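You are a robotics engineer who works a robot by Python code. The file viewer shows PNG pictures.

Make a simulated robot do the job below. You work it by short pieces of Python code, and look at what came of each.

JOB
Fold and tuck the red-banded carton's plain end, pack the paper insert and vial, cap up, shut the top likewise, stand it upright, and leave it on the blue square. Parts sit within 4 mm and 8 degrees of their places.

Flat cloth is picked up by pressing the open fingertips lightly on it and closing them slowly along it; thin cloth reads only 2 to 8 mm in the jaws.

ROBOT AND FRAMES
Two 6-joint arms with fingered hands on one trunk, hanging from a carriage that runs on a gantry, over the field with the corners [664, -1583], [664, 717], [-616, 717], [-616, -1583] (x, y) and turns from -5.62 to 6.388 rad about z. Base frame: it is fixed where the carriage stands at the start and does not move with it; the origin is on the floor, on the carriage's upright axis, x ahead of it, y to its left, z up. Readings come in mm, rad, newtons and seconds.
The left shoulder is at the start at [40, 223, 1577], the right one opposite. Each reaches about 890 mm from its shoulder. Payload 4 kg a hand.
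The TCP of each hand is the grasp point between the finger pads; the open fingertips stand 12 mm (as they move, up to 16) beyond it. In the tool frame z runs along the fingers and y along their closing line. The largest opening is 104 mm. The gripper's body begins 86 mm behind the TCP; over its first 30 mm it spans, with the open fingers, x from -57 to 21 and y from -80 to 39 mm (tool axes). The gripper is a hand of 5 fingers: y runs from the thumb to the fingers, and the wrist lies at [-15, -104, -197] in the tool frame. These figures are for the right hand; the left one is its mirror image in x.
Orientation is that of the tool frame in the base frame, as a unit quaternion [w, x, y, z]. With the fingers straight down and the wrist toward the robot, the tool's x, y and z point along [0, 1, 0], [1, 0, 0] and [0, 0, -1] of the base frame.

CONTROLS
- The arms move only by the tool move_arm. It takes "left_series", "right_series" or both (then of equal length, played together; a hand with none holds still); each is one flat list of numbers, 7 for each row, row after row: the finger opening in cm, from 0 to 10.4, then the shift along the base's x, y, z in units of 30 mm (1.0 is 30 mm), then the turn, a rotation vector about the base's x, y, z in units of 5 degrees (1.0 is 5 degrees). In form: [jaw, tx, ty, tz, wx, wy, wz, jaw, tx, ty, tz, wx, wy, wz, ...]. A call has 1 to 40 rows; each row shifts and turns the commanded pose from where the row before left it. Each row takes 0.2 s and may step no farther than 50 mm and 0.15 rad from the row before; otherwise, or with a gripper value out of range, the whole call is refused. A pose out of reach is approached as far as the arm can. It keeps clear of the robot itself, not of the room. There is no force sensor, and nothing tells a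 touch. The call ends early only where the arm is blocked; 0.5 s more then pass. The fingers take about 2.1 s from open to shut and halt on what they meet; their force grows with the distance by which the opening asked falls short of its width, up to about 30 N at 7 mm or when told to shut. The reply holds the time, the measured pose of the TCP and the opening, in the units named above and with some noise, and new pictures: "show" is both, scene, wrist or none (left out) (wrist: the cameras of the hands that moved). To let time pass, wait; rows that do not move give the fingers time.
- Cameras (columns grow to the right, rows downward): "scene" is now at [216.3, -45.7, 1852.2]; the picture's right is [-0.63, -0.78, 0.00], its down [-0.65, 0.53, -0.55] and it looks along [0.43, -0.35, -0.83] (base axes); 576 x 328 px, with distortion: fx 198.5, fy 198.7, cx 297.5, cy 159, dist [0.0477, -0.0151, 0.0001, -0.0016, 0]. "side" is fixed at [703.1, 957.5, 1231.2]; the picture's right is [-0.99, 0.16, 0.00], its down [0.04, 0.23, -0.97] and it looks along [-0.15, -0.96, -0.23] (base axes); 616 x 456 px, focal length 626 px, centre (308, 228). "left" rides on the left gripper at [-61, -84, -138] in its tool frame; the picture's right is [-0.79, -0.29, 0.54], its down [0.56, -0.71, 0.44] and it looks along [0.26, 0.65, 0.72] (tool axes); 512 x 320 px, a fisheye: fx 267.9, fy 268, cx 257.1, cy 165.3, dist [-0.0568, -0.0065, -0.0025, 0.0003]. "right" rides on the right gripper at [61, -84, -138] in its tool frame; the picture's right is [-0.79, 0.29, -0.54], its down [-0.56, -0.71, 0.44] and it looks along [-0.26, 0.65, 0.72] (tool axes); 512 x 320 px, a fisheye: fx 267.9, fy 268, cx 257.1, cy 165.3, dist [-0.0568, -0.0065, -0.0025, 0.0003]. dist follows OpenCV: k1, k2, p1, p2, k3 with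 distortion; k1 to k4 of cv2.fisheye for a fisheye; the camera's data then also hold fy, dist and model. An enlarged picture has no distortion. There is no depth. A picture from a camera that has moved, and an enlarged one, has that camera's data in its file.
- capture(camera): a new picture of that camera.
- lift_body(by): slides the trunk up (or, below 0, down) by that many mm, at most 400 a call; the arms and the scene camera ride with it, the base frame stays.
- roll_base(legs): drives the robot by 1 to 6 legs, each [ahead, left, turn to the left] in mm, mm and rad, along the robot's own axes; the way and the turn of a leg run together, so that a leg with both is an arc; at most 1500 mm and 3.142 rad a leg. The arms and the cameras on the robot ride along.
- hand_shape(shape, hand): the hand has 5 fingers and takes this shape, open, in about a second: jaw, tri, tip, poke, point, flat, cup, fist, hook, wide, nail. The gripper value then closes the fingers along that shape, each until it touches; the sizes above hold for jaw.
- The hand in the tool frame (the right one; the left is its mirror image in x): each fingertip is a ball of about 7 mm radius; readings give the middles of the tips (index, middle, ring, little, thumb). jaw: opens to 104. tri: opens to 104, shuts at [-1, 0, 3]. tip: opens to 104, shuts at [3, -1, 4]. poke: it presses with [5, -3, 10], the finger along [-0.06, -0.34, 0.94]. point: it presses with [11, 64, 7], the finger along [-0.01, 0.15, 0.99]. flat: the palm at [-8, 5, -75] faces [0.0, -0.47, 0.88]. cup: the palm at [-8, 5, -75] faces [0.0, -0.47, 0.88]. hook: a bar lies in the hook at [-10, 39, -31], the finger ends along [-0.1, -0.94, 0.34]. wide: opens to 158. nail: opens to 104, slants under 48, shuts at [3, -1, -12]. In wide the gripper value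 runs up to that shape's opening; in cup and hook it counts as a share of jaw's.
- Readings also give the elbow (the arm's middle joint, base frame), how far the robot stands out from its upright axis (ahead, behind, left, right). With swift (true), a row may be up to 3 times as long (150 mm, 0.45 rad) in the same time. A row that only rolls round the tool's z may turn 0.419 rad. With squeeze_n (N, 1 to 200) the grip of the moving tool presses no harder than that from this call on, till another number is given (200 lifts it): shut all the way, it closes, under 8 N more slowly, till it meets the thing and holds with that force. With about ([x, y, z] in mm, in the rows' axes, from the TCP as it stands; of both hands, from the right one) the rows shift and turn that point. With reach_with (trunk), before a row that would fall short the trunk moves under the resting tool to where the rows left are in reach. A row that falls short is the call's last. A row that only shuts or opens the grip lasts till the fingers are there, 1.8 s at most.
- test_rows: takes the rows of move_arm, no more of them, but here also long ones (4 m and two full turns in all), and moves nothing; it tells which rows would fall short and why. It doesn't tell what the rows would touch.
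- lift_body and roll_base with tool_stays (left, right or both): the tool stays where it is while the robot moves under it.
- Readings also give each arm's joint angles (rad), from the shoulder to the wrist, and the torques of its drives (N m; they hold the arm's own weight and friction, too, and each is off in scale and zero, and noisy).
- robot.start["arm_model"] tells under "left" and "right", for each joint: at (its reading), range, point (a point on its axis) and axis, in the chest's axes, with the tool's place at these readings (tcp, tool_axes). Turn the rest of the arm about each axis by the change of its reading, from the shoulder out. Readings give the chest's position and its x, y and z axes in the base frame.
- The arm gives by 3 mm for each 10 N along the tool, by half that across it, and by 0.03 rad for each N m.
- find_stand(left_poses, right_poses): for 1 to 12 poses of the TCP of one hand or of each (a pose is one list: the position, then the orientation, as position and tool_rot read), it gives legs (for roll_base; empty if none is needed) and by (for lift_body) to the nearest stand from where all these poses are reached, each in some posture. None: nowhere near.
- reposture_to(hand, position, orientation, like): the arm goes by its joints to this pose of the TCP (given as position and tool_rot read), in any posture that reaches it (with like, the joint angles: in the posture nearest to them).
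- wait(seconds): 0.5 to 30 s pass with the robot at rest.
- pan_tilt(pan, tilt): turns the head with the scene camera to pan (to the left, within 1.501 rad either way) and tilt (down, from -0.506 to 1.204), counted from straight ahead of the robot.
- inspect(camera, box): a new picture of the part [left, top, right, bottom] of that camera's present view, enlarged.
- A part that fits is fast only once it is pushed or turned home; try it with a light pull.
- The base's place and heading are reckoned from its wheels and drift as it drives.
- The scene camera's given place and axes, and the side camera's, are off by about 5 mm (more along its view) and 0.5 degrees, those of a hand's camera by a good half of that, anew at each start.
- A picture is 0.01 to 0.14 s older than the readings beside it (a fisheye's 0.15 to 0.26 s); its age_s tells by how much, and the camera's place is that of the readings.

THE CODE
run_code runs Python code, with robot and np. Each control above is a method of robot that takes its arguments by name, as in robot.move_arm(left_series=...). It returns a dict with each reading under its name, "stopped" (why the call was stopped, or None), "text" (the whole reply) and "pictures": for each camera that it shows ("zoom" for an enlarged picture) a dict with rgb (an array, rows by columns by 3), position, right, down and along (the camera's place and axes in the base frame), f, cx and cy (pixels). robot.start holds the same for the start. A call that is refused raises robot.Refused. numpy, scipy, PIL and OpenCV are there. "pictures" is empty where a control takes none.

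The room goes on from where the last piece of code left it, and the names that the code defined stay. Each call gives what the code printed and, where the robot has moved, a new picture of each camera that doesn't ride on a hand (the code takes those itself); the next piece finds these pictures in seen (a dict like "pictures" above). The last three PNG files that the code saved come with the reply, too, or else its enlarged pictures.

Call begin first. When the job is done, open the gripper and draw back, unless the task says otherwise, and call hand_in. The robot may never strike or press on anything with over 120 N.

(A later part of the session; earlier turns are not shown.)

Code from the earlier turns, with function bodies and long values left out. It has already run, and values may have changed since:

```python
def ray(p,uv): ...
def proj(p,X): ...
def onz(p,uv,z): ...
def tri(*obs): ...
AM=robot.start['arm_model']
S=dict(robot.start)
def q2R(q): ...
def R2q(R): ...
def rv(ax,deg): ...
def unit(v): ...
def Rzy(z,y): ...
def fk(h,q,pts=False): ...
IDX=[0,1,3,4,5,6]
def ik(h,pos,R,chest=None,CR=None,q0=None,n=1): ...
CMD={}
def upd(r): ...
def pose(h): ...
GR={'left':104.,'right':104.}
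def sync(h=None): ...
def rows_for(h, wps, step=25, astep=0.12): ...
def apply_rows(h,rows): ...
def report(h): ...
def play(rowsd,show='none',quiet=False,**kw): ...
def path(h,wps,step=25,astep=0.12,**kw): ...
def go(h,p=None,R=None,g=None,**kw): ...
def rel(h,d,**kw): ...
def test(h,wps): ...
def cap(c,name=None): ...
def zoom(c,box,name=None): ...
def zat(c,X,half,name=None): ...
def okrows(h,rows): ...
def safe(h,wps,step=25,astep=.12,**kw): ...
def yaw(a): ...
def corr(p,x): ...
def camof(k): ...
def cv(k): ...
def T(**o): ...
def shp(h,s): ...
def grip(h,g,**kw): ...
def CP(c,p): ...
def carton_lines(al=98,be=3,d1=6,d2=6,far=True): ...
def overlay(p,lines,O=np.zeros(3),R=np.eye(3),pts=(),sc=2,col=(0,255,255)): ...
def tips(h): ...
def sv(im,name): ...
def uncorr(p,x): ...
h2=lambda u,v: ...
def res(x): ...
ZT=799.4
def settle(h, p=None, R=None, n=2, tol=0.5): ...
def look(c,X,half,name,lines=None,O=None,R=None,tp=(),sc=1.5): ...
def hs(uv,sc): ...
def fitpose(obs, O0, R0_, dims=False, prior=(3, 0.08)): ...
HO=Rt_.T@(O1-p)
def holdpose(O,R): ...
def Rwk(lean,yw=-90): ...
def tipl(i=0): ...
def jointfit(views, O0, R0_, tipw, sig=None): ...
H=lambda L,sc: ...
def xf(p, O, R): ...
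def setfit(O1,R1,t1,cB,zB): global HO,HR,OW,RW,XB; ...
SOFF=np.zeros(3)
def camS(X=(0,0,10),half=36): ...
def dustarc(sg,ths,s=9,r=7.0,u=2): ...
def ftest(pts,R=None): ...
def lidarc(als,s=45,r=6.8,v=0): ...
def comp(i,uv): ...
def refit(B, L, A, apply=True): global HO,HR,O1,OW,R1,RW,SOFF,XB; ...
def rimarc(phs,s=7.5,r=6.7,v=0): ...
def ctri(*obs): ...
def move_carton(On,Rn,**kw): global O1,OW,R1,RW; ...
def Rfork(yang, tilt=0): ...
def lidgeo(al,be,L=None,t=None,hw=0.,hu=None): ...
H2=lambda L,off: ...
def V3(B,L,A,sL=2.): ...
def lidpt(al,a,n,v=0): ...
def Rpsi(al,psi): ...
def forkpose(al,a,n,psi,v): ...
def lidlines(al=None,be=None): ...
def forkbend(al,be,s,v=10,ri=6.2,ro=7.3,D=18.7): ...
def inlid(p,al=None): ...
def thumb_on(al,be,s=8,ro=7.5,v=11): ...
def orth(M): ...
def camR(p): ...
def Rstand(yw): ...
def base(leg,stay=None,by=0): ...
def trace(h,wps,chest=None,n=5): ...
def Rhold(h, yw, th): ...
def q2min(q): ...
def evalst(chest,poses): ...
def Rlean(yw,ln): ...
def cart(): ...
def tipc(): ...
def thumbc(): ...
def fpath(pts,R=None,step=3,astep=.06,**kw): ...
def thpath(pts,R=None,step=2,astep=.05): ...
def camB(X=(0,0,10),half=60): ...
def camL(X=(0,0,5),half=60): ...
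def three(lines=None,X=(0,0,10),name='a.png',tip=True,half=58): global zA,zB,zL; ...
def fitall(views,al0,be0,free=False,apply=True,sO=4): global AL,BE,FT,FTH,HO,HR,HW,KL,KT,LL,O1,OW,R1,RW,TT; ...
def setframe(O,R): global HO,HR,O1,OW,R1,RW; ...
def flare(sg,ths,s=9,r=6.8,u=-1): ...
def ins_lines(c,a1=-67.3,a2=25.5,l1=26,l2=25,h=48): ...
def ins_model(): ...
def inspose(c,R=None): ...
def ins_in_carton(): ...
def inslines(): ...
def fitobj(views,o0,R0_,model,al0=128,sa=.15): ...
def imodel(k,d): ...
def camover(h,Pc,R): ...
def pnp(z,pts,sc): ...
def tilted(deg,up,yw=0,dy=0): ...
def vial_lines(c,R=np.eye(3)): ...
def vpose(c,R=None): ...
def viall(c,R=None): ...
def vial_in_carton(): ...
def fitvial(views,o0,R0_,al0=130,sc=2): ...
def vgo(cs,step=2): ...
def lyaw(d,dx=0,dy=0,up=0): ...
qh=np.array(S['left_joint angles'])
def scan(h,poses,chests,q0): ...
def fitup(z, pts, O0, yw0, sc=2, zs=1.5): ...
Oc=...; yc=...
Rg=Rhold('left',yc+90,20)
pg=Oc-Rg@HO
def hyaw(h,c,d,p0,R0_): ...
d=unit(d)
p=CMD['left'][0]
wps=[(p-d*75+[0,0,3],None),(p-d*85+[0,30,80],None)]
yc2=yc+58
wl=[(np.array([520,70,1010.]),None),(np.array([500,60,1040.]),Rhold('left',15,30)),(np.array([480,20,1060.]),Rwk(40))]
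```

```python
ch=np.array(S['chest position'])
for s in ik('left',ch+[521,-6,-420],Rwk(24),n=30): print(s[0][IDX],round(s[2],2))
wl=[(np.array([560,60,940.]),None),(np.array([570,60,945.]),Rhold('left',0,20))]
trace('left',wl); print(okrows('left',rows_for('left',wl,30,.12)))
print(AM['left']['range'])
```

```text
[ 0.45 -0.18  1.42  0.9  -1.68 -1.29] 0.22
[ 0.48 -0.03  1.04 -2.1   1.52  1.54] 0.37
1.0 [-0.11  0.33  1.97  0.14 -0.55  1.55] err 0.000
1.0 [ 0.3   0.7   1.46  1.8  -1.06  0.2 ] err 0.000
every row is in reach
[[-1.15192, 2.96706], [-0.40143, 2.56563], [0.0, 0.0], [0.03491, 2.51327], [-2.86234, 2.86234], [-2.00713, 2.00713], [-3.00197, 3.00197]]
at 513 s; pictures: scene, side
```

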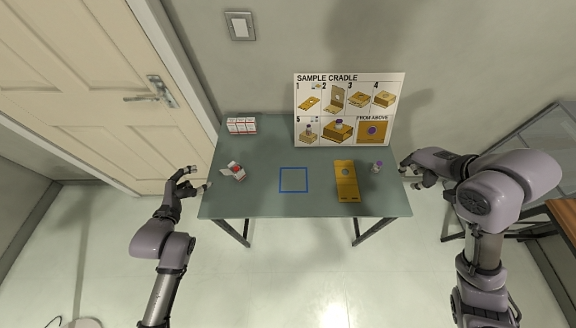

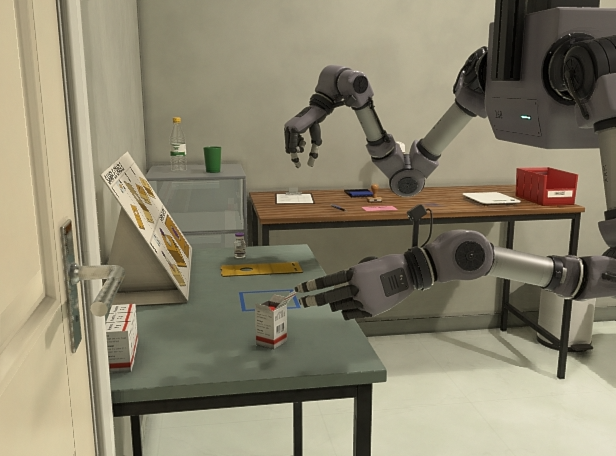

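```python
sc_=seen['scene']; sd=seen['side']
print('handle',tri((sc_,(125,99)),(sd,(95,308))),tri((sc_,(150,97)),(sd,(119,273))))
safe('left',[(np.array([535,70,950.]),None),(np.array([520,70,950.]),Rhold('left',0,20))],step=20,astep=.1)
print(S['stands out'])
for chx in [(0,150,1255),(0,200,1255),(30,200,1255),(0,240,1255)]:
    print(chx)
    for d,back in ((0,0),(-20,0),(-40.6,0),(-40.6,85)):
        R=Rhold('right',d,20); dd=R[:,2].copy(); dd[2]=0
        q,e,m=ik('right',np.array([609,-33,ZT+47])-unit(dd)*back,R,chest=chx,q0=qh); print('  ',d,back,q[IDX],round(e,3),'q2margin %.2f'%(q[1]-q2min(q)))
```

```text
handle (array([ 820.03,  357.6 , 1020.45]), array([5.78, 5.78])) (array([ 812.65,  261.46, 1029.57]), array([10.79, 10.79]))
left pos [520.2  69.9 950.6] err [ 0.2 -0.1  0.6] aerr [-0.12 -0.31  0.12] w 68.1 q [ 0.09  0.87  1.63  1.99 -0.92  0.17]
[587.0, 94.0, 581.0, 465.0]
(0, 150, 1255)
   0 0 [ 0.4   0.26  1.25  1.44 -1.04  0.06] 0.0 q2margin 0.52
   -20 0 [ 0.18  0.16  1.55  1.06 -0.71  0.42] 0.0 q2margin 0.34
   -40.6 0 [ 0.07 -0.07  1.63  0.38 -0.46  0.89] 0.0 q2margin 0.08
   -40.6 85 [-0.09  0.13  1.8   0.52 -0.44  0.96] 0.0 q2margin 0.25
(0, 200, 1255)
   0 0 [ 0.44  0.36  1.14  1.56 -1.08 -0.02] 0.0 q2margin 0.63
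   -20 0 [ 0.2   0.29  1.51  1.23 -0.7   0.37] 0.0 q2margin 0.48
   -40.6 0 [ 0.07  0.07  1.63  0.51 -0.45  0.91] 0.0 q2margin 0.22
   -40.6 85 [-0.09  0.29  1.76  0.65 -0.39  0.97] 0.0 q2margin 0.41
(30, 200, 1255)
   0 0 [ 0.32  0.39  1.31  1.57 -1.06  0.04] 0.0 q2margin 0.62
   -20 0 [ 0.1   0.31  1.62  1.22 -0.68  0.41] 0.0 q2margin 0.47
   -40.6 0 [-0.02  0.08  1.73  0.49 -0.45  0.93] 0.0 q2margin 0.20
   -40.6 85 [-0.19  0.31  1.84  0.62 -0.36  1.02] 0.0 q2margin 0.43
(0, 240, 1255)
   0 0 [ 0.49  0.42  1.02  1.64 -1.13 -0.1 ] 0.0 q2margin 0.70
   -20 0 [ 0.21  0.38  1.45  1.38 -0.71  0.3 ] 0.0 q2margin 0.58
   -40.6 0 [ 0.07  0.18  1.61  0.63 -0.44  0.9 ] 0.0 q2margin 0.33
   -40.6 85 [-0.09  0.41  1.72  0.8  -0.35  0.94] 0.0 q2margin 0.53
at 515 s; pictures: scene, side
```

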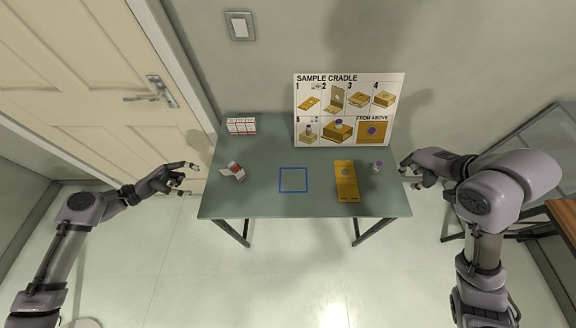

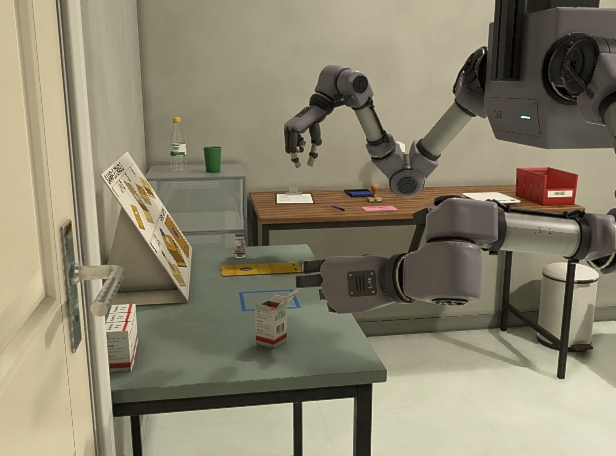

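```python
base([0,230,0])
safe('left',[(np.array([500,130,950.]),None)],step=30)
print(S['stands out'])
base([0,210,0]); report('right'); report('left')
shp('right','tri'); grip('right',74,squeeze_n=2)
Rg=Rhold('right',yc2,20); dd=Rg[:,2].copy(); dd[2]=0; dd=unit(dd)
pre=np.array([609,-33,ZT+47])-dd*110+[0,0,70]
wr=[(np.array([500,-200,1010.]),None),(pre+[0,-20,40],Rg),(pre,Rg)]
trace('right',wr,n=8); print(okrows('right',rows_for('right',wr,30,.12)))
```

```text
chest [2.1, -31.2, 1256.5]
left pos [499.1 129.9 947.4] err [-0.9 -0.1 -2.6] aerr [0. 0. 0.] w 68.1 q [ 0.    0.42  2.03  1.29 -0.96  0.58]
[565.0, 94.0, 432.0, 465.0]
chest [3.7, 176.2, 1255.0]
right pos [ 476.2 -136.9 1040.9] err [0. 0. 0.] aerr [0. 0. 0.] w 24.4 q [ 0.39  0.51  2.3   0.75 -1.9   0.15]
left pos [502.1 337.7 946.8] err [0. 0. 0.] aerr [0. 0. 0.] w 68.1 q [ 0.    0.42  2.03  1.3  -0.96  0.58]
1.0 [ 0.31  0.74  2.12  0.9  -1.61  0.09] err 0.000
1.0 [-0.16  0.47  2.06  0.43 -0.56  1.41] err 0.000
1.0 [-0.16  0.34  2.    0.45 -0.52  1.25] err 0.000
every row is in reach
at 524 s; pictures: scene, side
```

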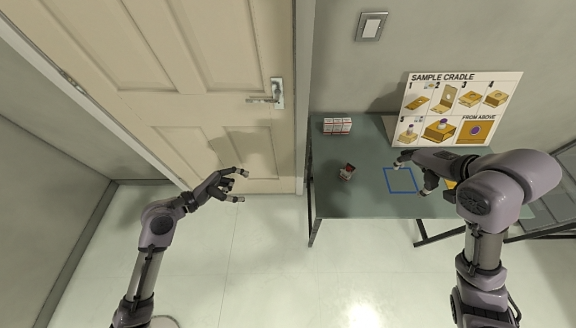

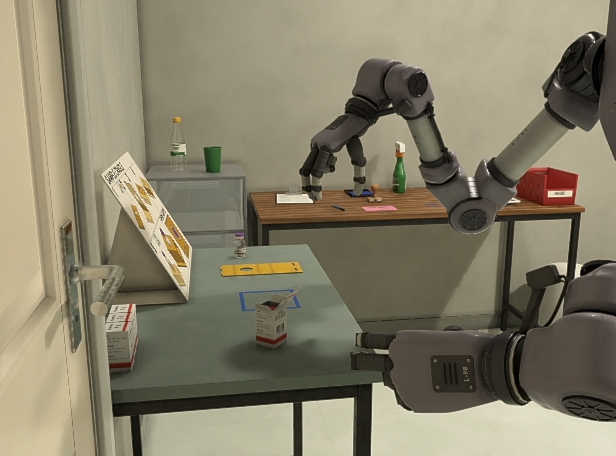

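```python
safe('right',wr,step=25,astep=.1)
safe('right',[(np.array([609,-33,ZT+47+8])-dd*85,Rg)],step=12); upd(robot.wait(seconds=1))
zz=look('right',Oc+[0,0,-25],60,'a.png',carton_lines(134,3,-44,-44),Oc,rv([0,0,1],yc2),sc=2)
```

```text
right pos [ 535.2 -116.1  915.8] err [-2.16  0.38 -0.6 ] aerr [ 0.22  0.17 -0.11] w 72.6 q [-0.17  0.34  2.    0.45 -0.52  1.26]
right pos [552.  -98.  853.1] err [-1.65 -0.5  -1.3 ] aerr [ 0.22  0.17 -0.11] w 72.6 q [-0.12  0.21  1.82  0.55 -0.43  1.01]
at 531 s; pictures: scene, side, a.png
```

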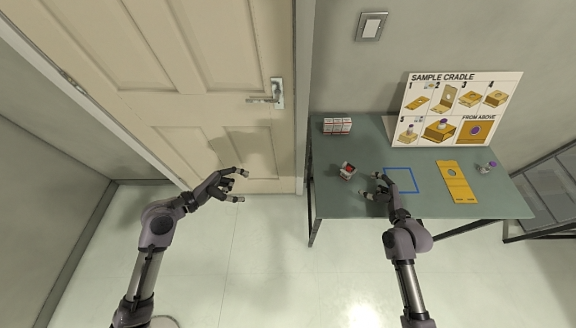

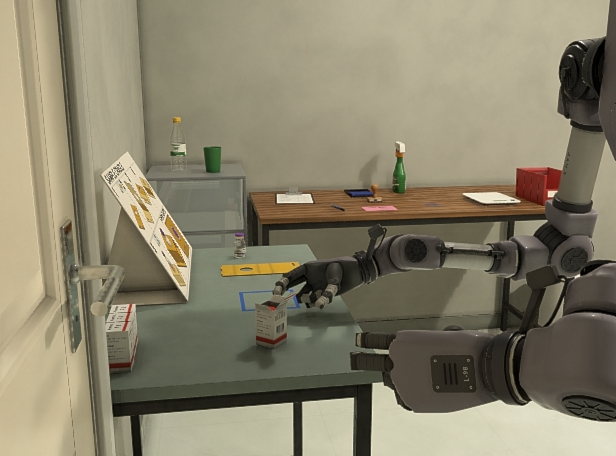

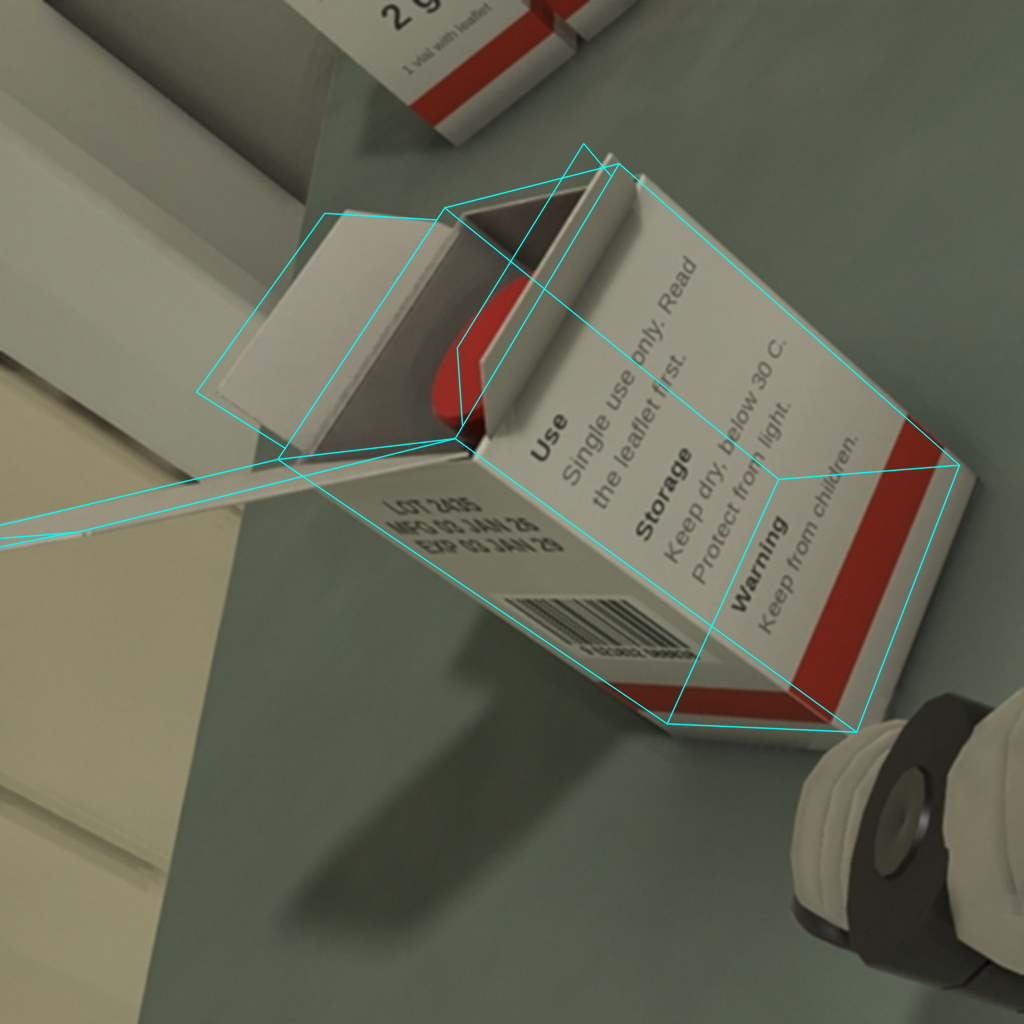

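```python
Oc,yc2=fitup(zz,[((-1,-1,0),(475,458)),((1,-1,0),(643,174)),((1,1,0),(462,216)),((1,-1,1),(981,481)),((-1,1,1),(676,737))],Oc,yc2,zs=2.)
HOr=np.array([20.5,0.5,-5.1])
Rg=Rhold('right',yc2,20); pg=Oc-Rg@HOr; err=pose('right')[0]-CMD['right'][0]; print(pg,err)
dd=Rg[:,2].copy(); dd[2]=0; dd=unit(dd)
pg=pg-err*.5
safe('right',[(pg-dd*60+[0,0,2],Rg),(pg,Rg)],step=8); upd(robot.wait(seconds=1))
zz=look('right',Oc+[0,0,-15],70,'a.png',carton_lines(134,3,-44,-44),Oc,rv([0,0,1],yc2),sc=2)
zs=look('side',Oc+[0,0,-15],45,'b.png',[],sc=1.5)
```

```text
O [605.86 -33.07 867.43] yaw -41.36305600762729 res [-0.4 -0.5 -0.6  0.7  0.  -0.9 -0.9  0.2  2.   0.6]
[604.02 -34.41 846.42] [-1.75 -0.4  -1.3 ]
right pos [604.5 -33.5 846.9] err [-0.39  0.71 -0.17] aerr [0.18 0.29 0.16] w 72.6 q [ 0.04 -0.    1.67  0.41 -0.46  0.93]
at 535 s; pictures: scene, side, a.png, b.png
```

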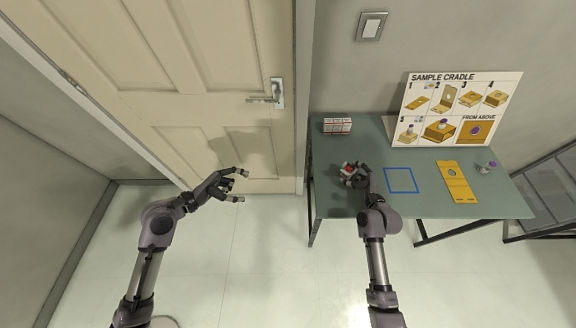

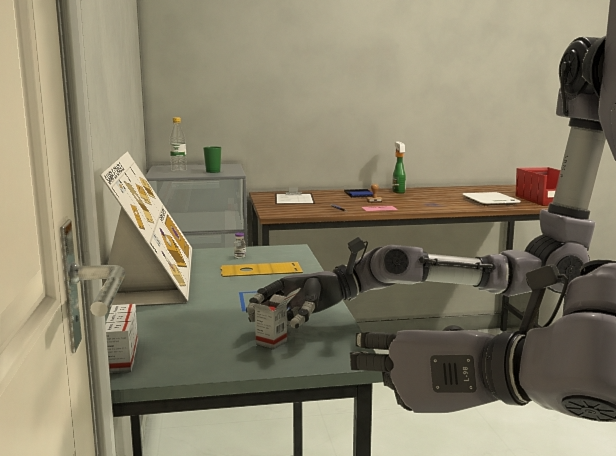

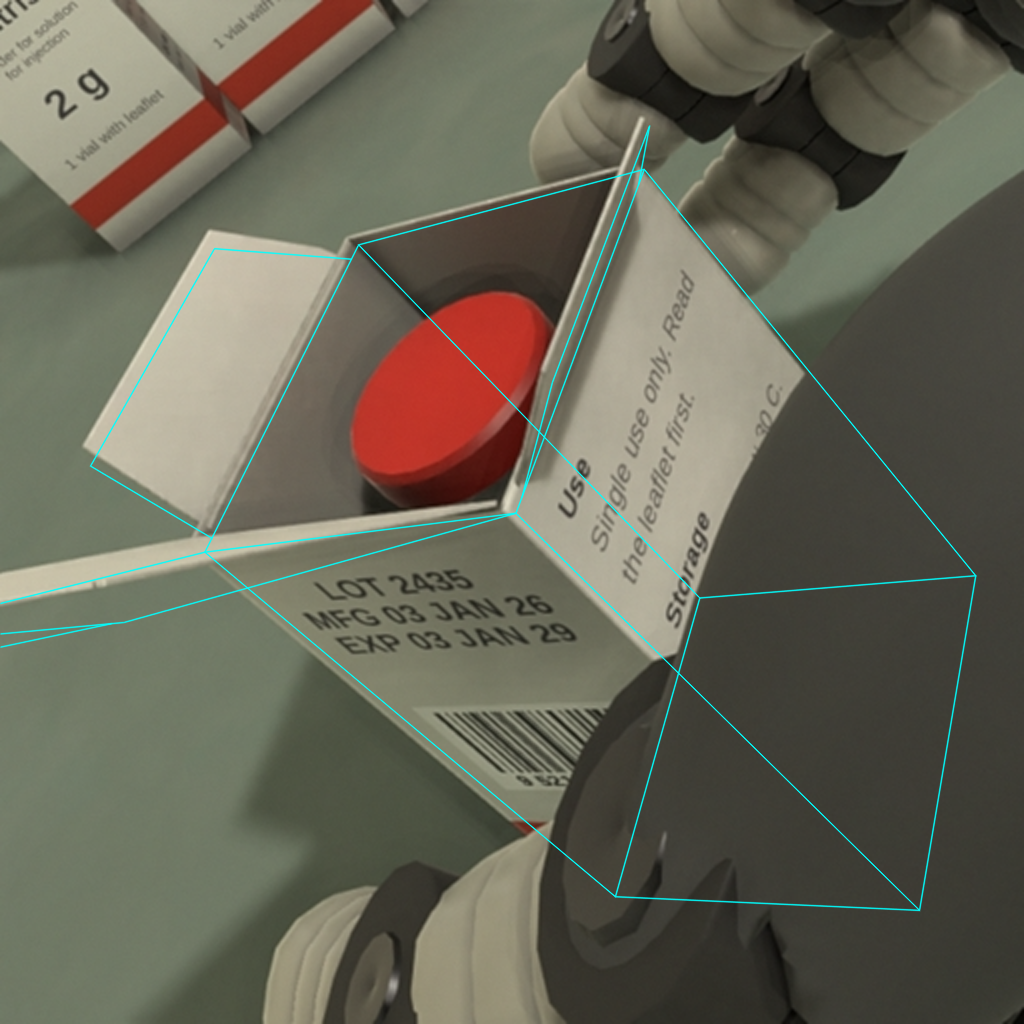

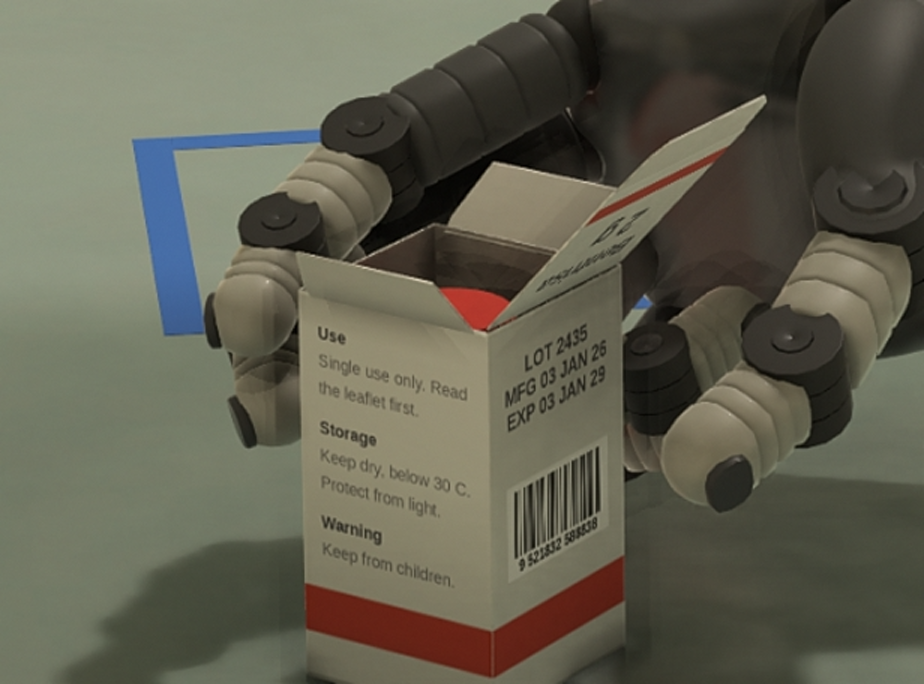

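```python
grip('right',46); grip('right',30,squeeze_n=2); upd(robot.wait(seconds=1)); print(S['right_gripper_width'])
wps=[hyaw('right',Oc,d,pg+[0,0,.5],Rg) for d in np.linspace(0,-yc2,5)]
safe('right',wps,step=10,astep=.05); upd(robot.wait(seconds=1))
zz=look('right',Oc+[0,0,-15],70,'a.png',carton_lines(134,3,-44,-44),Oc,np.eye(3),sc=2)
# worker poses to be reached, for the choice of the stand
OW=Oc.copy(); RW=np.eye(3)
FTp=np.array([-5,-3,4.]); 
qw=np.array([0.45,-0.18,0,1.42,0.9,-1.68,-1.29]); qr=np.array(S['right_joint angles'])
P=[('right',CMD['right'][0],CMD['right'][1],qr),('left',Oc+[0,-38,5],Rwk(22),qw),('left',Oc+[-50,0,40],Rwk(30),qw),('left',Oc+[10,0,5],Rwk(30),qw),('left',Oc+[-20,10,40],Rfork(-10),qw),('left',Oc+[-20,10,40],Rfork(-100),qw)]
for ch in [(88,-27,1314),(60,-50,1314),(88,-60,1300),(60,-70,1290),(40,-60,1314)]:
    print(ch,[ (round(float(o[0]),3),round(float(o[1]),2),round(float(o[2]),2),round(float(o[3]),2)) for o in evalst(ch,P)])
```

```text
34.8
right pos [604.5 -33.8 847. ] err [-1.39  0.77 -0.57] aerr [ 0.19 -0.25 -0.07] w 34.8 q [ 0.38  0.32  1.25  1.51 -1.05  0.04]
(88, -27, 1314) [(0.0, 0.02, 1.06, 1.01), (0.0, -0.0, 0.38, 0.83), (0.0, 0.05, 0.28, 1.17), (0.0, 0.15, 0.4, 0.78), (0.0, 0.04, 1.05, 1.16), (1.072, 0.19, -0.01, 1.49)]
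(60, -50, 1314) [(0.0, 0.01, 1.09, 0.89), (0.0, 0.07, 0.4, 0.71), (0.0, 0.15, 0.3, 1.06), (0.0, 0.21, 0.42, 0.62), (0.0, 0.13, 1.06, 1.07), (1.081, 0.24, -0.01, 1.44)]
(88, -60, 1300) [(0.0, -0.07, 1.05, 1.04), (0.0, 0.06, 0.32, 0.91), (0.0, 0.14, 0.26, 1.22), (0.0, 0.22, 0.36, 0.84), (0.0, 0.12, 1.05, 1.21), (1.015, 0.27, -0.01, 1.55)]
(60, -70, 1290) [(0.0, -0.06, 1.06, 0.96), (0.0, 0.1, 0.34, 0.81), (0.0, 0.21, 0.27, 1.13), (0.0, 0.24, 0.37, 0.72), (0.0, 0.18, 1.04, 1.15), (1.014, 0.3, -0.01, 1.5)]
(40, -60, 1314) [(0.0, 0.03, 1.12, 0.79), (0.0, 0.1, 0.43, 0.59), (0.0, 0.2, 0.32, 0.97), (0.0, 0.23, 0.44, 0.47), (0.0, 0.18, 1.06, 0.99), (1.096, 0.25, -0.01, 1.4)]
at 544 s; pictures: scene, side, a.png
```

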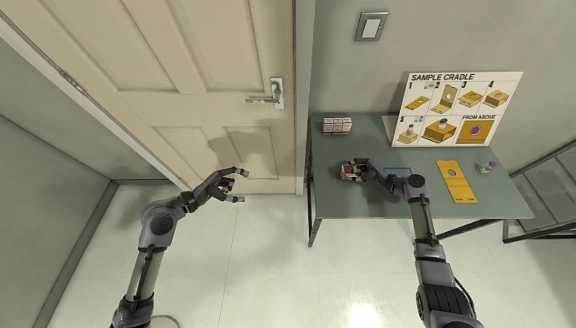

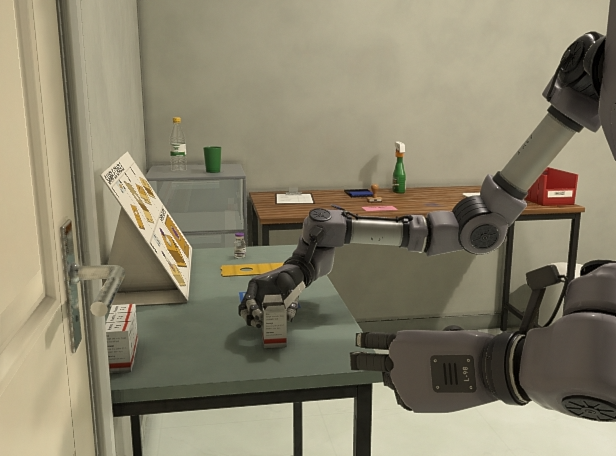

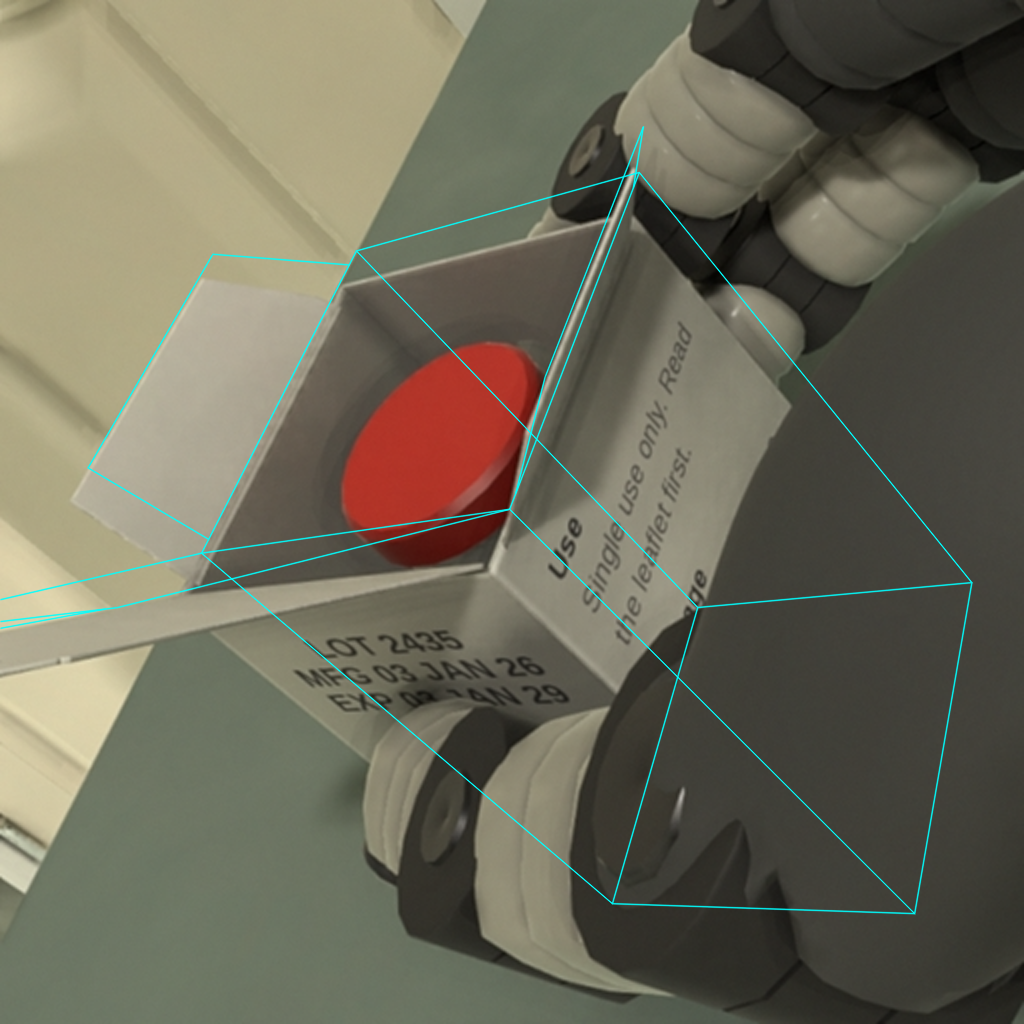

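```python
zs=look('side',Oc+[0,0,-15],45,'b.png',carton_lines(134,3,-44,-44),Oc+SOFF,np.eye(3),sc=1.5)
for ch in [(88,-27,1314),(70,-45,1314)]:
    q=np.array([0.1,0,0,1.6,1.2,-1,0.]); print(ch)
    for ya in (-10,-30,-50,-65,-80,-95,-105):
        for t in (0,):
            q,e,m=ik('left',Oc+[-20,13,40],Rfork(ya),chest=ch,q0=q); print('  ',ya,q[IDX],round(e,3),'%.2f'%(q[1]-q2min(q)))
```

```text
(88, -27, 1314)
   -10 [ 0.01 -0.08  1.66  1.29 -0.95  0.34] 0.0 0.04
   -30 [ 0.03 -0.13  1.73  0.98 -1.11  0.82] 0.0 -0.00
   -50 [ 0.08 -0.16  1.75  0.82 -1.33  1.2 ] 0.0 -0.01
   -65 [ 0.15 -0.16  1.72  0.77 -1.5   1.45] 0.0 0.01
   -80 [ 0.22 -0.15  1.66  0.78 -1.66  1.68] 0.0 0.05
   -95 [ 0.3  -0.13  1.57  0.83 -1.8   1.89] 0.0 0.09
   -105 [ 0.36 -0.12  1.5   0.88 -1.87  2.03] 0.0 0.13
(70, -45, 1314)
   -10 [ 0.06 -0.03  1.6   1.34 -0.94  0.34] 0.0 0.12
   -30 [ 0.08 -0.07  1.68  1.04 -1.1   0.82] 0.0 0.07
   -50 [ 0.13 -0.1   1.69  0.88 -1.31  1.21] 0.0 0.07
   -65 [ 0.2  -0.1   1.66  0.83 -1.48  1.45] 0.0 0.09
   -80 [ 0.27 -0.09  1.6   0.83 -1.64  1.68] 0.0 0.12
   -95 [ 0.36 -0.08  1.5   0.88 -1.78  1.88] 0.0 0.16
   -105 [ 0.42 -0.07  1.42  0.92 -1.86  2.01] 0.0 0.19
at 544 s; pictures: b.png
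```

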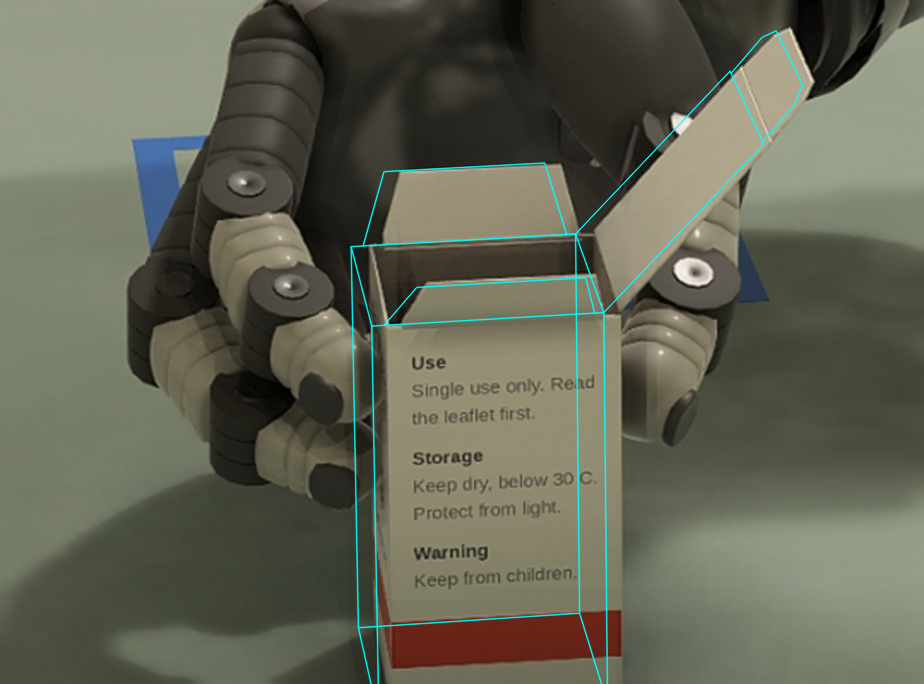

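```python
grip('right',66); rel('right',[-2,0,4],quiet=True)
ch=np.array(S['chest position']); print(ch)
base([72-ch[0],-36-ch[1],0],stay='right',by=1314-ch[2])
report('right'); report('left'); upd(robot.wait(seconds=.5))
zz=look('right',Oc+[-3,0,-15],70,'a.png',[],sc=2)
```

```text
[   3.6  176.2 1255. ]
chest [72.8, -36.0, 1313.3]
right pos [605.5 -31.9 851.8] err [0. 0. 0.] aerr [0. 0. 0.] w 65.9 q [ 0.14 -0.15  1.46  1.04 -0.93  0.04]
left pos [ 568.5  127.6 1007.4] err [0. 0. 0.] aerr [0. 0. 0.] w 68.1 q [ 0.    0.43  2.03  1.3  -0.96  0.58]
at 553 s; pictures: scene, side, a.png
```

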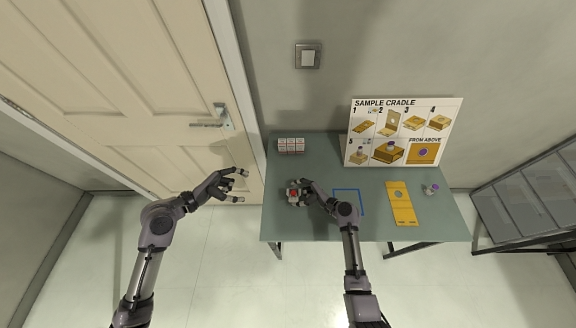

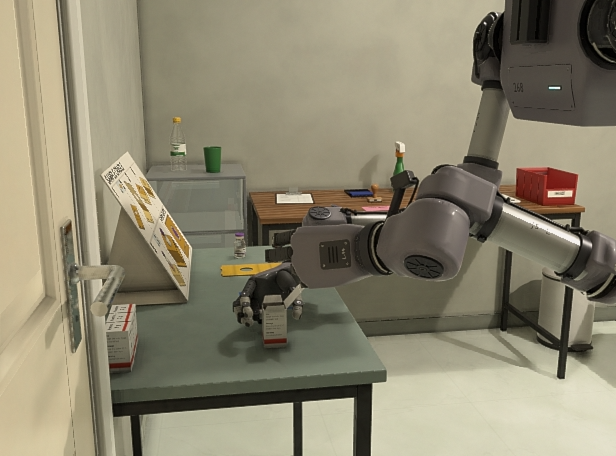

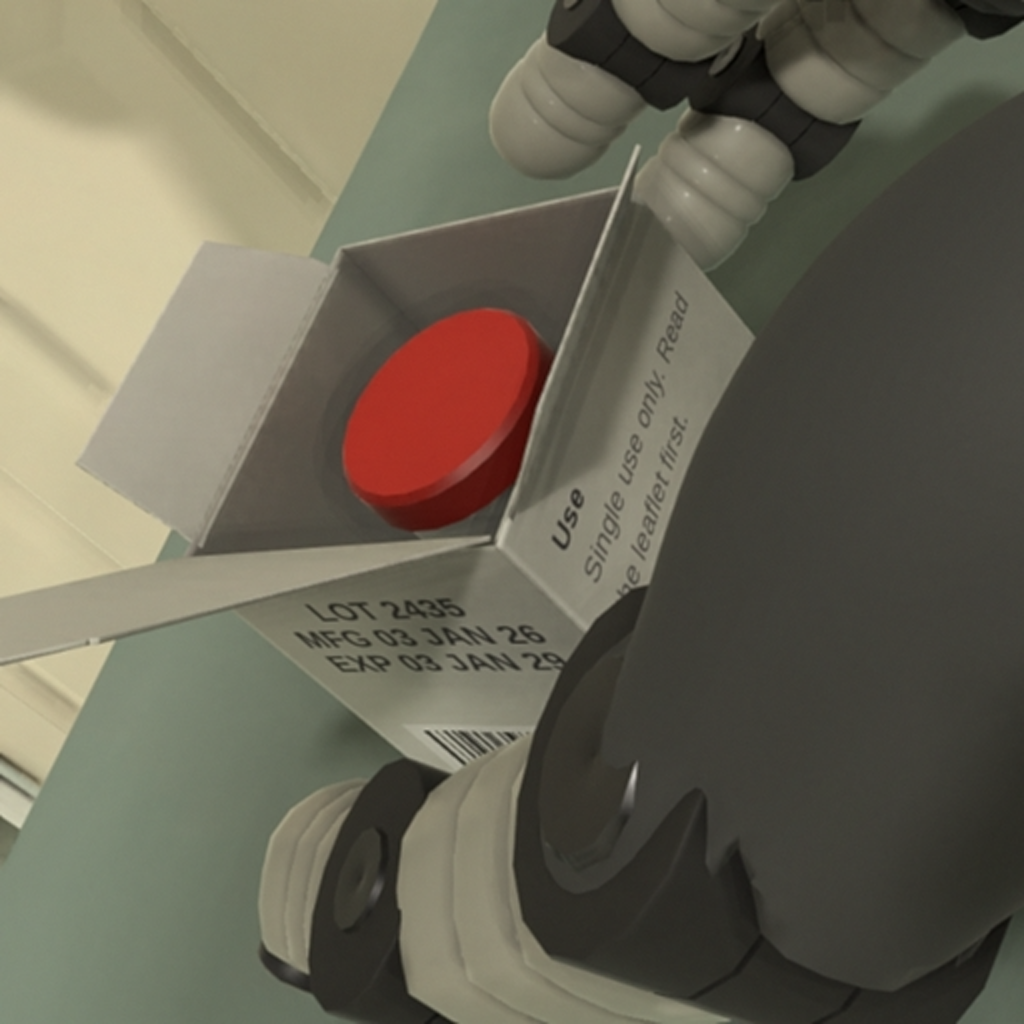

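```python
Oc,yc3=fitup(zz,[((-1,-1,0),(497,543)),((1,-1,0),(634,185)),((1,1,0),(340,249)),((-1,1,0),(188,558))],Oc+[-3,0,0],0,zs=1.)
Rg=Rhold('right',yc3,20); pg=Oc-Rg@np.array([21.5,-2.0,-5.5]); print(pg)
safe('right',[(pg,Rg)],step=3)
grip('right',46); grip('right',28,squeeze_n=5); upd(robot.wait(seconds=1)); print(S['right_gripper_width'])
WK,HD='left','right'
setframe(Oc,rv([0,0,1],yc3))
shp('left','poke'); GR['left']=104; grip('left',104); print(S['left_fingertips'])
wl=[(np.array([600,60,1000.]),Rfork(-10)),(np.array([600,30,990.]),Rwk(42)),(np.array([600,30,950.]),Rwk(22))]
trace('left',wl,n=8); print(okrows('left',rows_for('left',wl,30,.12)))
```

```text
O [601.75 -31.73 867.08] yaw -1.2041646593864217 res [ 0.3 -0.7 -1.4  0.2  2.2 -1.2 -0.9  1.6]
[603.71 -33.96 845.  ]
right pos [604.3 -36.2 842.7] err [ 0.59 -2.24 -2.3 ] aerr [ 0.12 -0.25  0.14] w 65.9 q [ 0.13 -0.15  1.45  1.06 -0.9   0.03]
32.1
[[-5.7, 0.9, 2.0], [10.5, -2.5, -47.1], [25.6, -7.2, -55.3], [41.9, -10.4, -61.2], [-6.8, -3.2, -39.9]]
1.0 [ 0.1   0.18  1.83  1.38 -0.99  0.64] err 0.000
1.0 [ 0.47  0.12  1.53  1.51 -1.65 -1.15] err 0.000
1.0 [ 0.49 -0.03  1.58  1.05 -1.81 -1.14] err 0.000
every row is in reach
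at 560 s; pictures: scene, side
```

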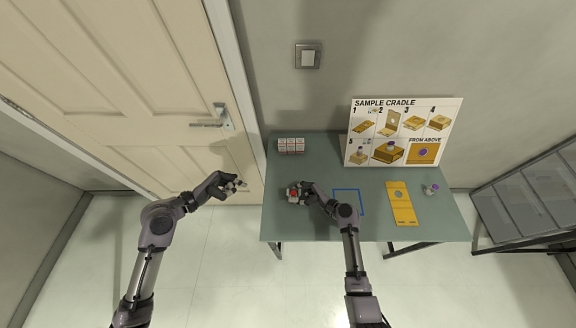

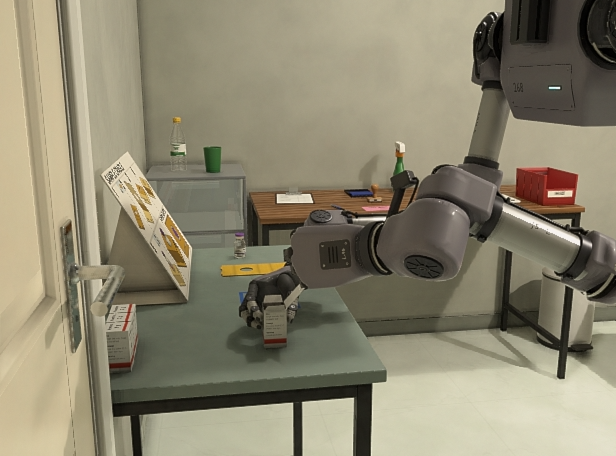

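```python
safe('left',wl[:2],step=25,astep=.1,quiet=True)
safe('left',[(np.array([600,30,950.]),Rwk(20))],step=20,astep=.1)
FT=np.array(S['left_fingertips'][0]); print(FT)
fpath([(4,42,40),(4,42,16)],step=8)
AL,BE=134,3
three(carton_lines(134,3,-44,-44),(0,12,5),'a.png',half=62)
```

```text
left pos [600.1  29.2 949.6] err [ 0.1 -0.8 -0.4] aerr [-0.39 -0.07  0.25] w 0.1 q [ 0.49 -0.04  1.58  1.01 -1.82 -1.14]
[-4.3 -0.5  2.7]
at 569 s; pictures: scene, side, a.png
```

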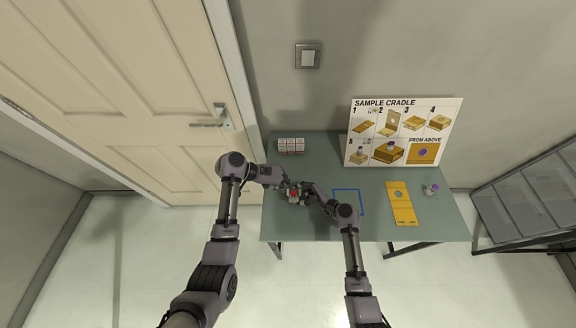

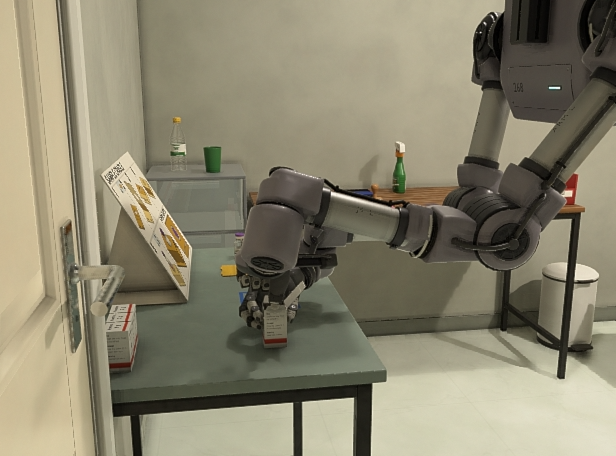

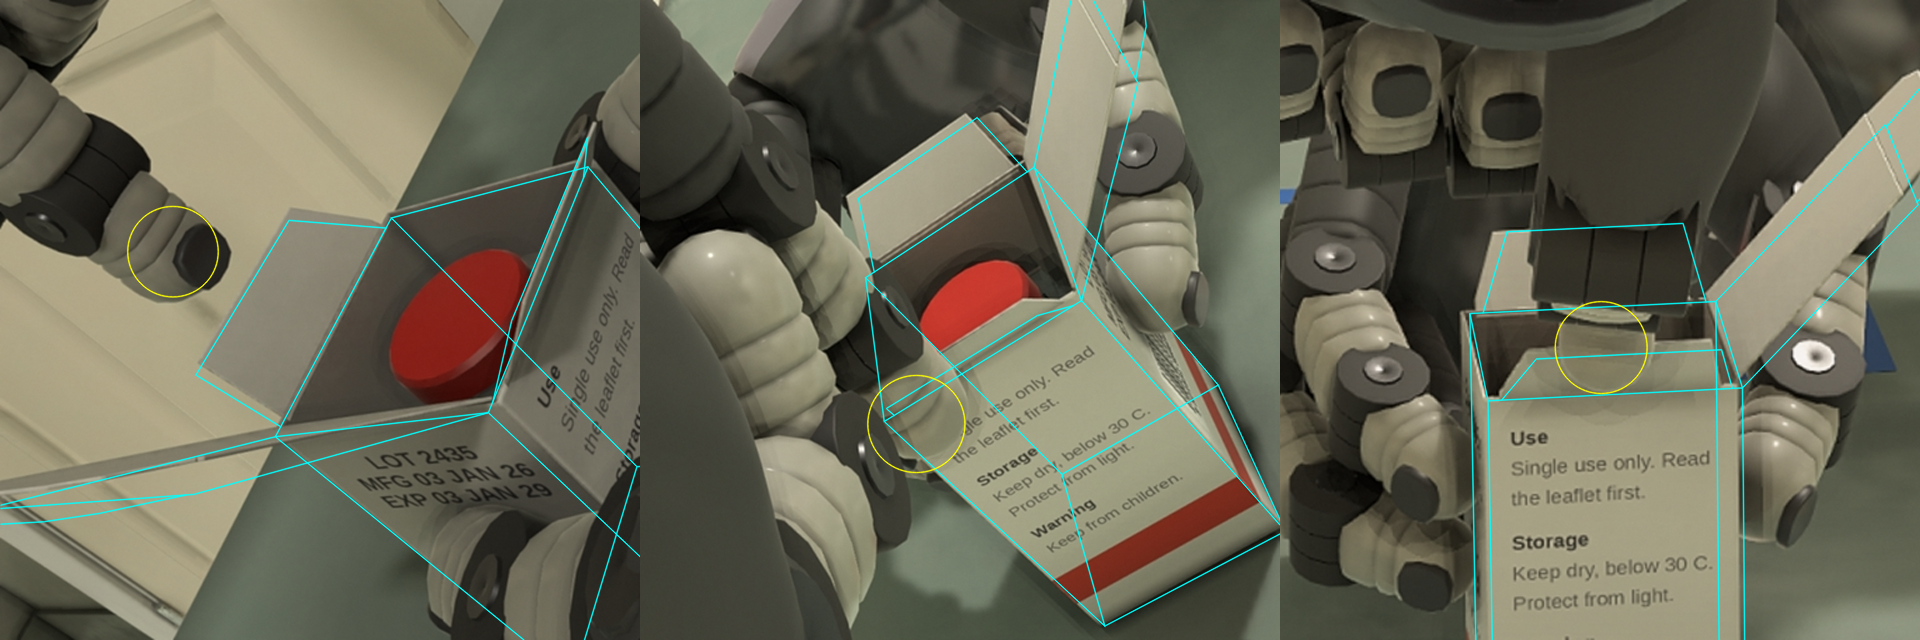

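```python
B=[((1,1,0),(388,213)),((1,-1,0),(583,160)),((-1,-1,0),(491,398)),((-1,1,0),(280,425)),('tip',(178,256))]
L=[((-1,1,0),(1077,298)),((-1,-1,0),(1027,166)),((1,1,1),(1103,624)),('tip',(921,428))]
A=[((1,-1,0),(1461,311)),((1,1,0),(1485,399)),((-1,1,0),(1738,385)),((-1,-1,0),(1710,297)),('tip',(1609,357))]
fitall(V3(B,L,A),134,3)
print(tipc())
def tiparc(sg,ts,u=2,dw=-2.5): return [(u,sg*(18.5+13.3*np.sin(np.radians(t))+6.8),13.3*np.cos(np.radians(t))+dw) for t in ts]
fpath([(2,40,12),(2,38,6.5)]+tiparc(1,[42,30,15,0])+dustarc(1,[5]),step=3)
three(carton_lines(134,3,-44,5),(0,8,5),'a.png',half=58)
```

```text
O [ 2.22  1.85 -1.11] rot [-0.06  0.03  0.96] tip [ 3.41 42.51 14.69] (was [ 4. 42. 16.] ) thumb [ 7.89 48.74 12.76]
al,be 134.0 3.0 C [-44.75   0.    27.48] T [-51.85   0.    35.64]
res [ 1.4  0.   0.6 -0.6 -0.7 -0.8 -0.8  1.2 -0.4  0.5 -0.4 -0.3 -0.   0.1 -0.6  0.6  1.2 -0.2  1.3  0.2 -0.1  0.1  0.9 -0.2 -0.9  0.5 -1.9 -0.9]
OW [603.03 -32.33 868.43] up [0. 0. 1.]
[ 3.41 42.51 14.69]
at 573 s; pictures: scene, side, a.png
```

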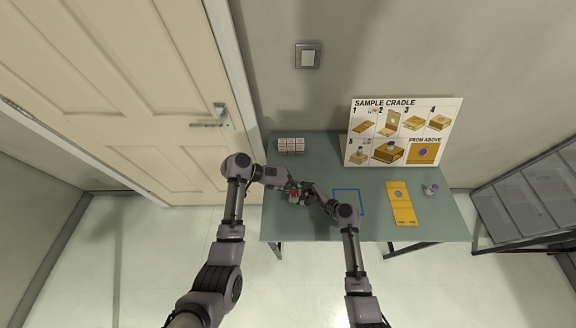

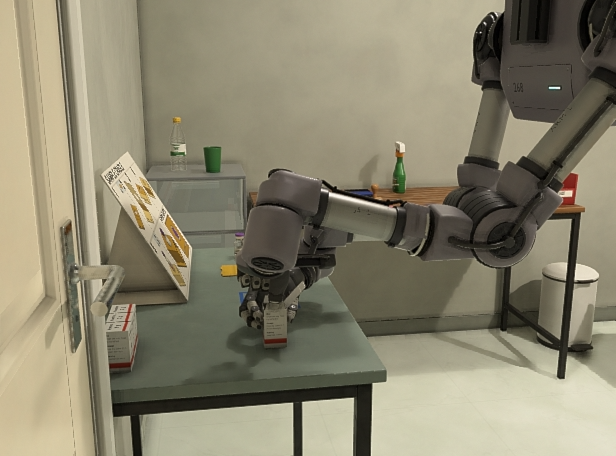

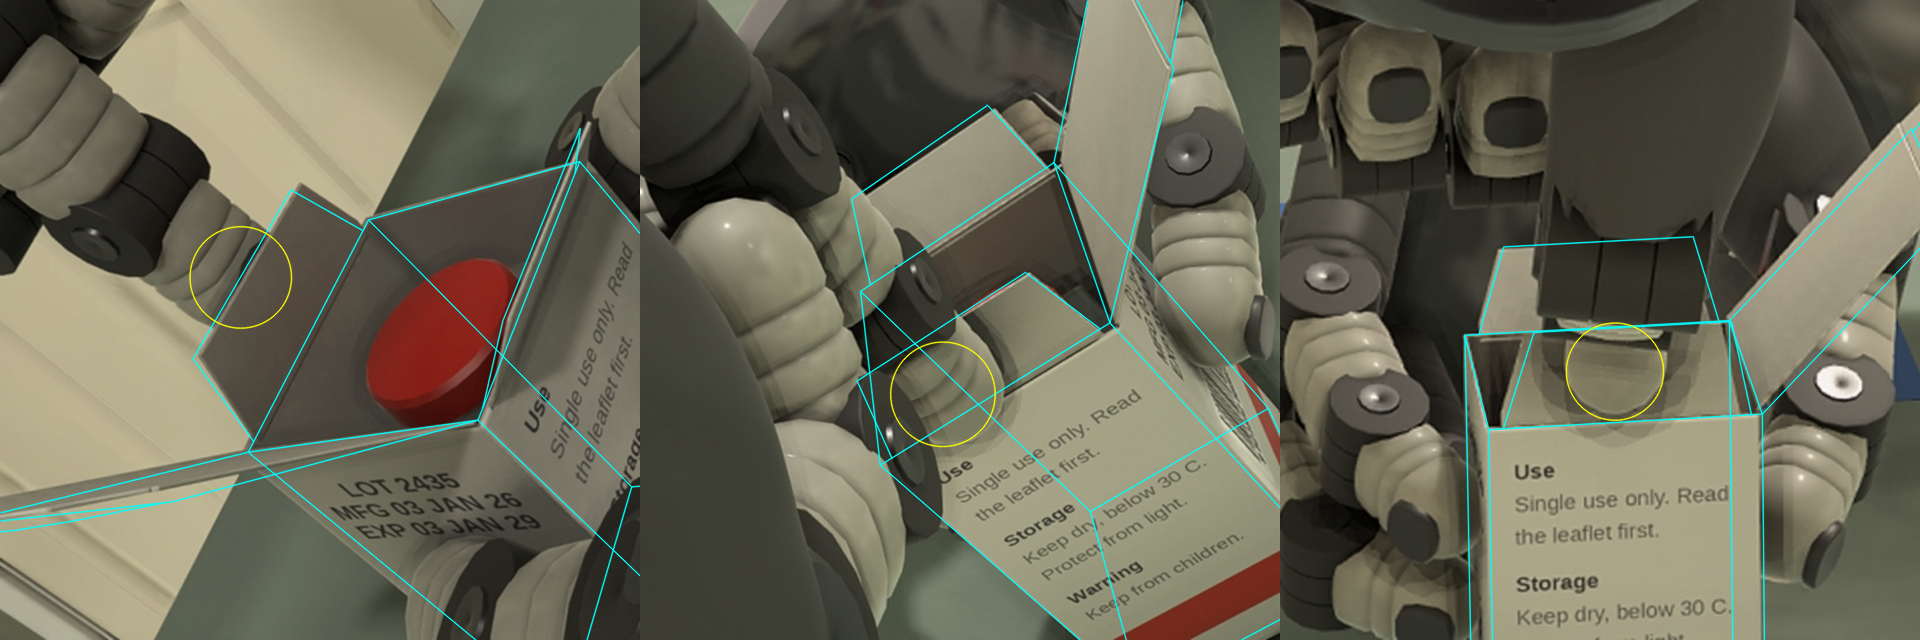

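```python
fpath(dustarc(1,[20,35,50,65,80,90,98]),step=2.5)
fpath([(2,8,22)],step=5)
three(carton_lines(134,3,-44,92),(0,0,5),'a.png',half=58)
print(okrows('left',rows_for('left',[(OW+RW@np.array(p,float)-CMD['left'][1]@FT,None) for p in [(2,-38,24),(2,-38,6)]],10,.1)))
```

```text
every row is in reach
at 578 s; pictures: scene, side, a.png
```

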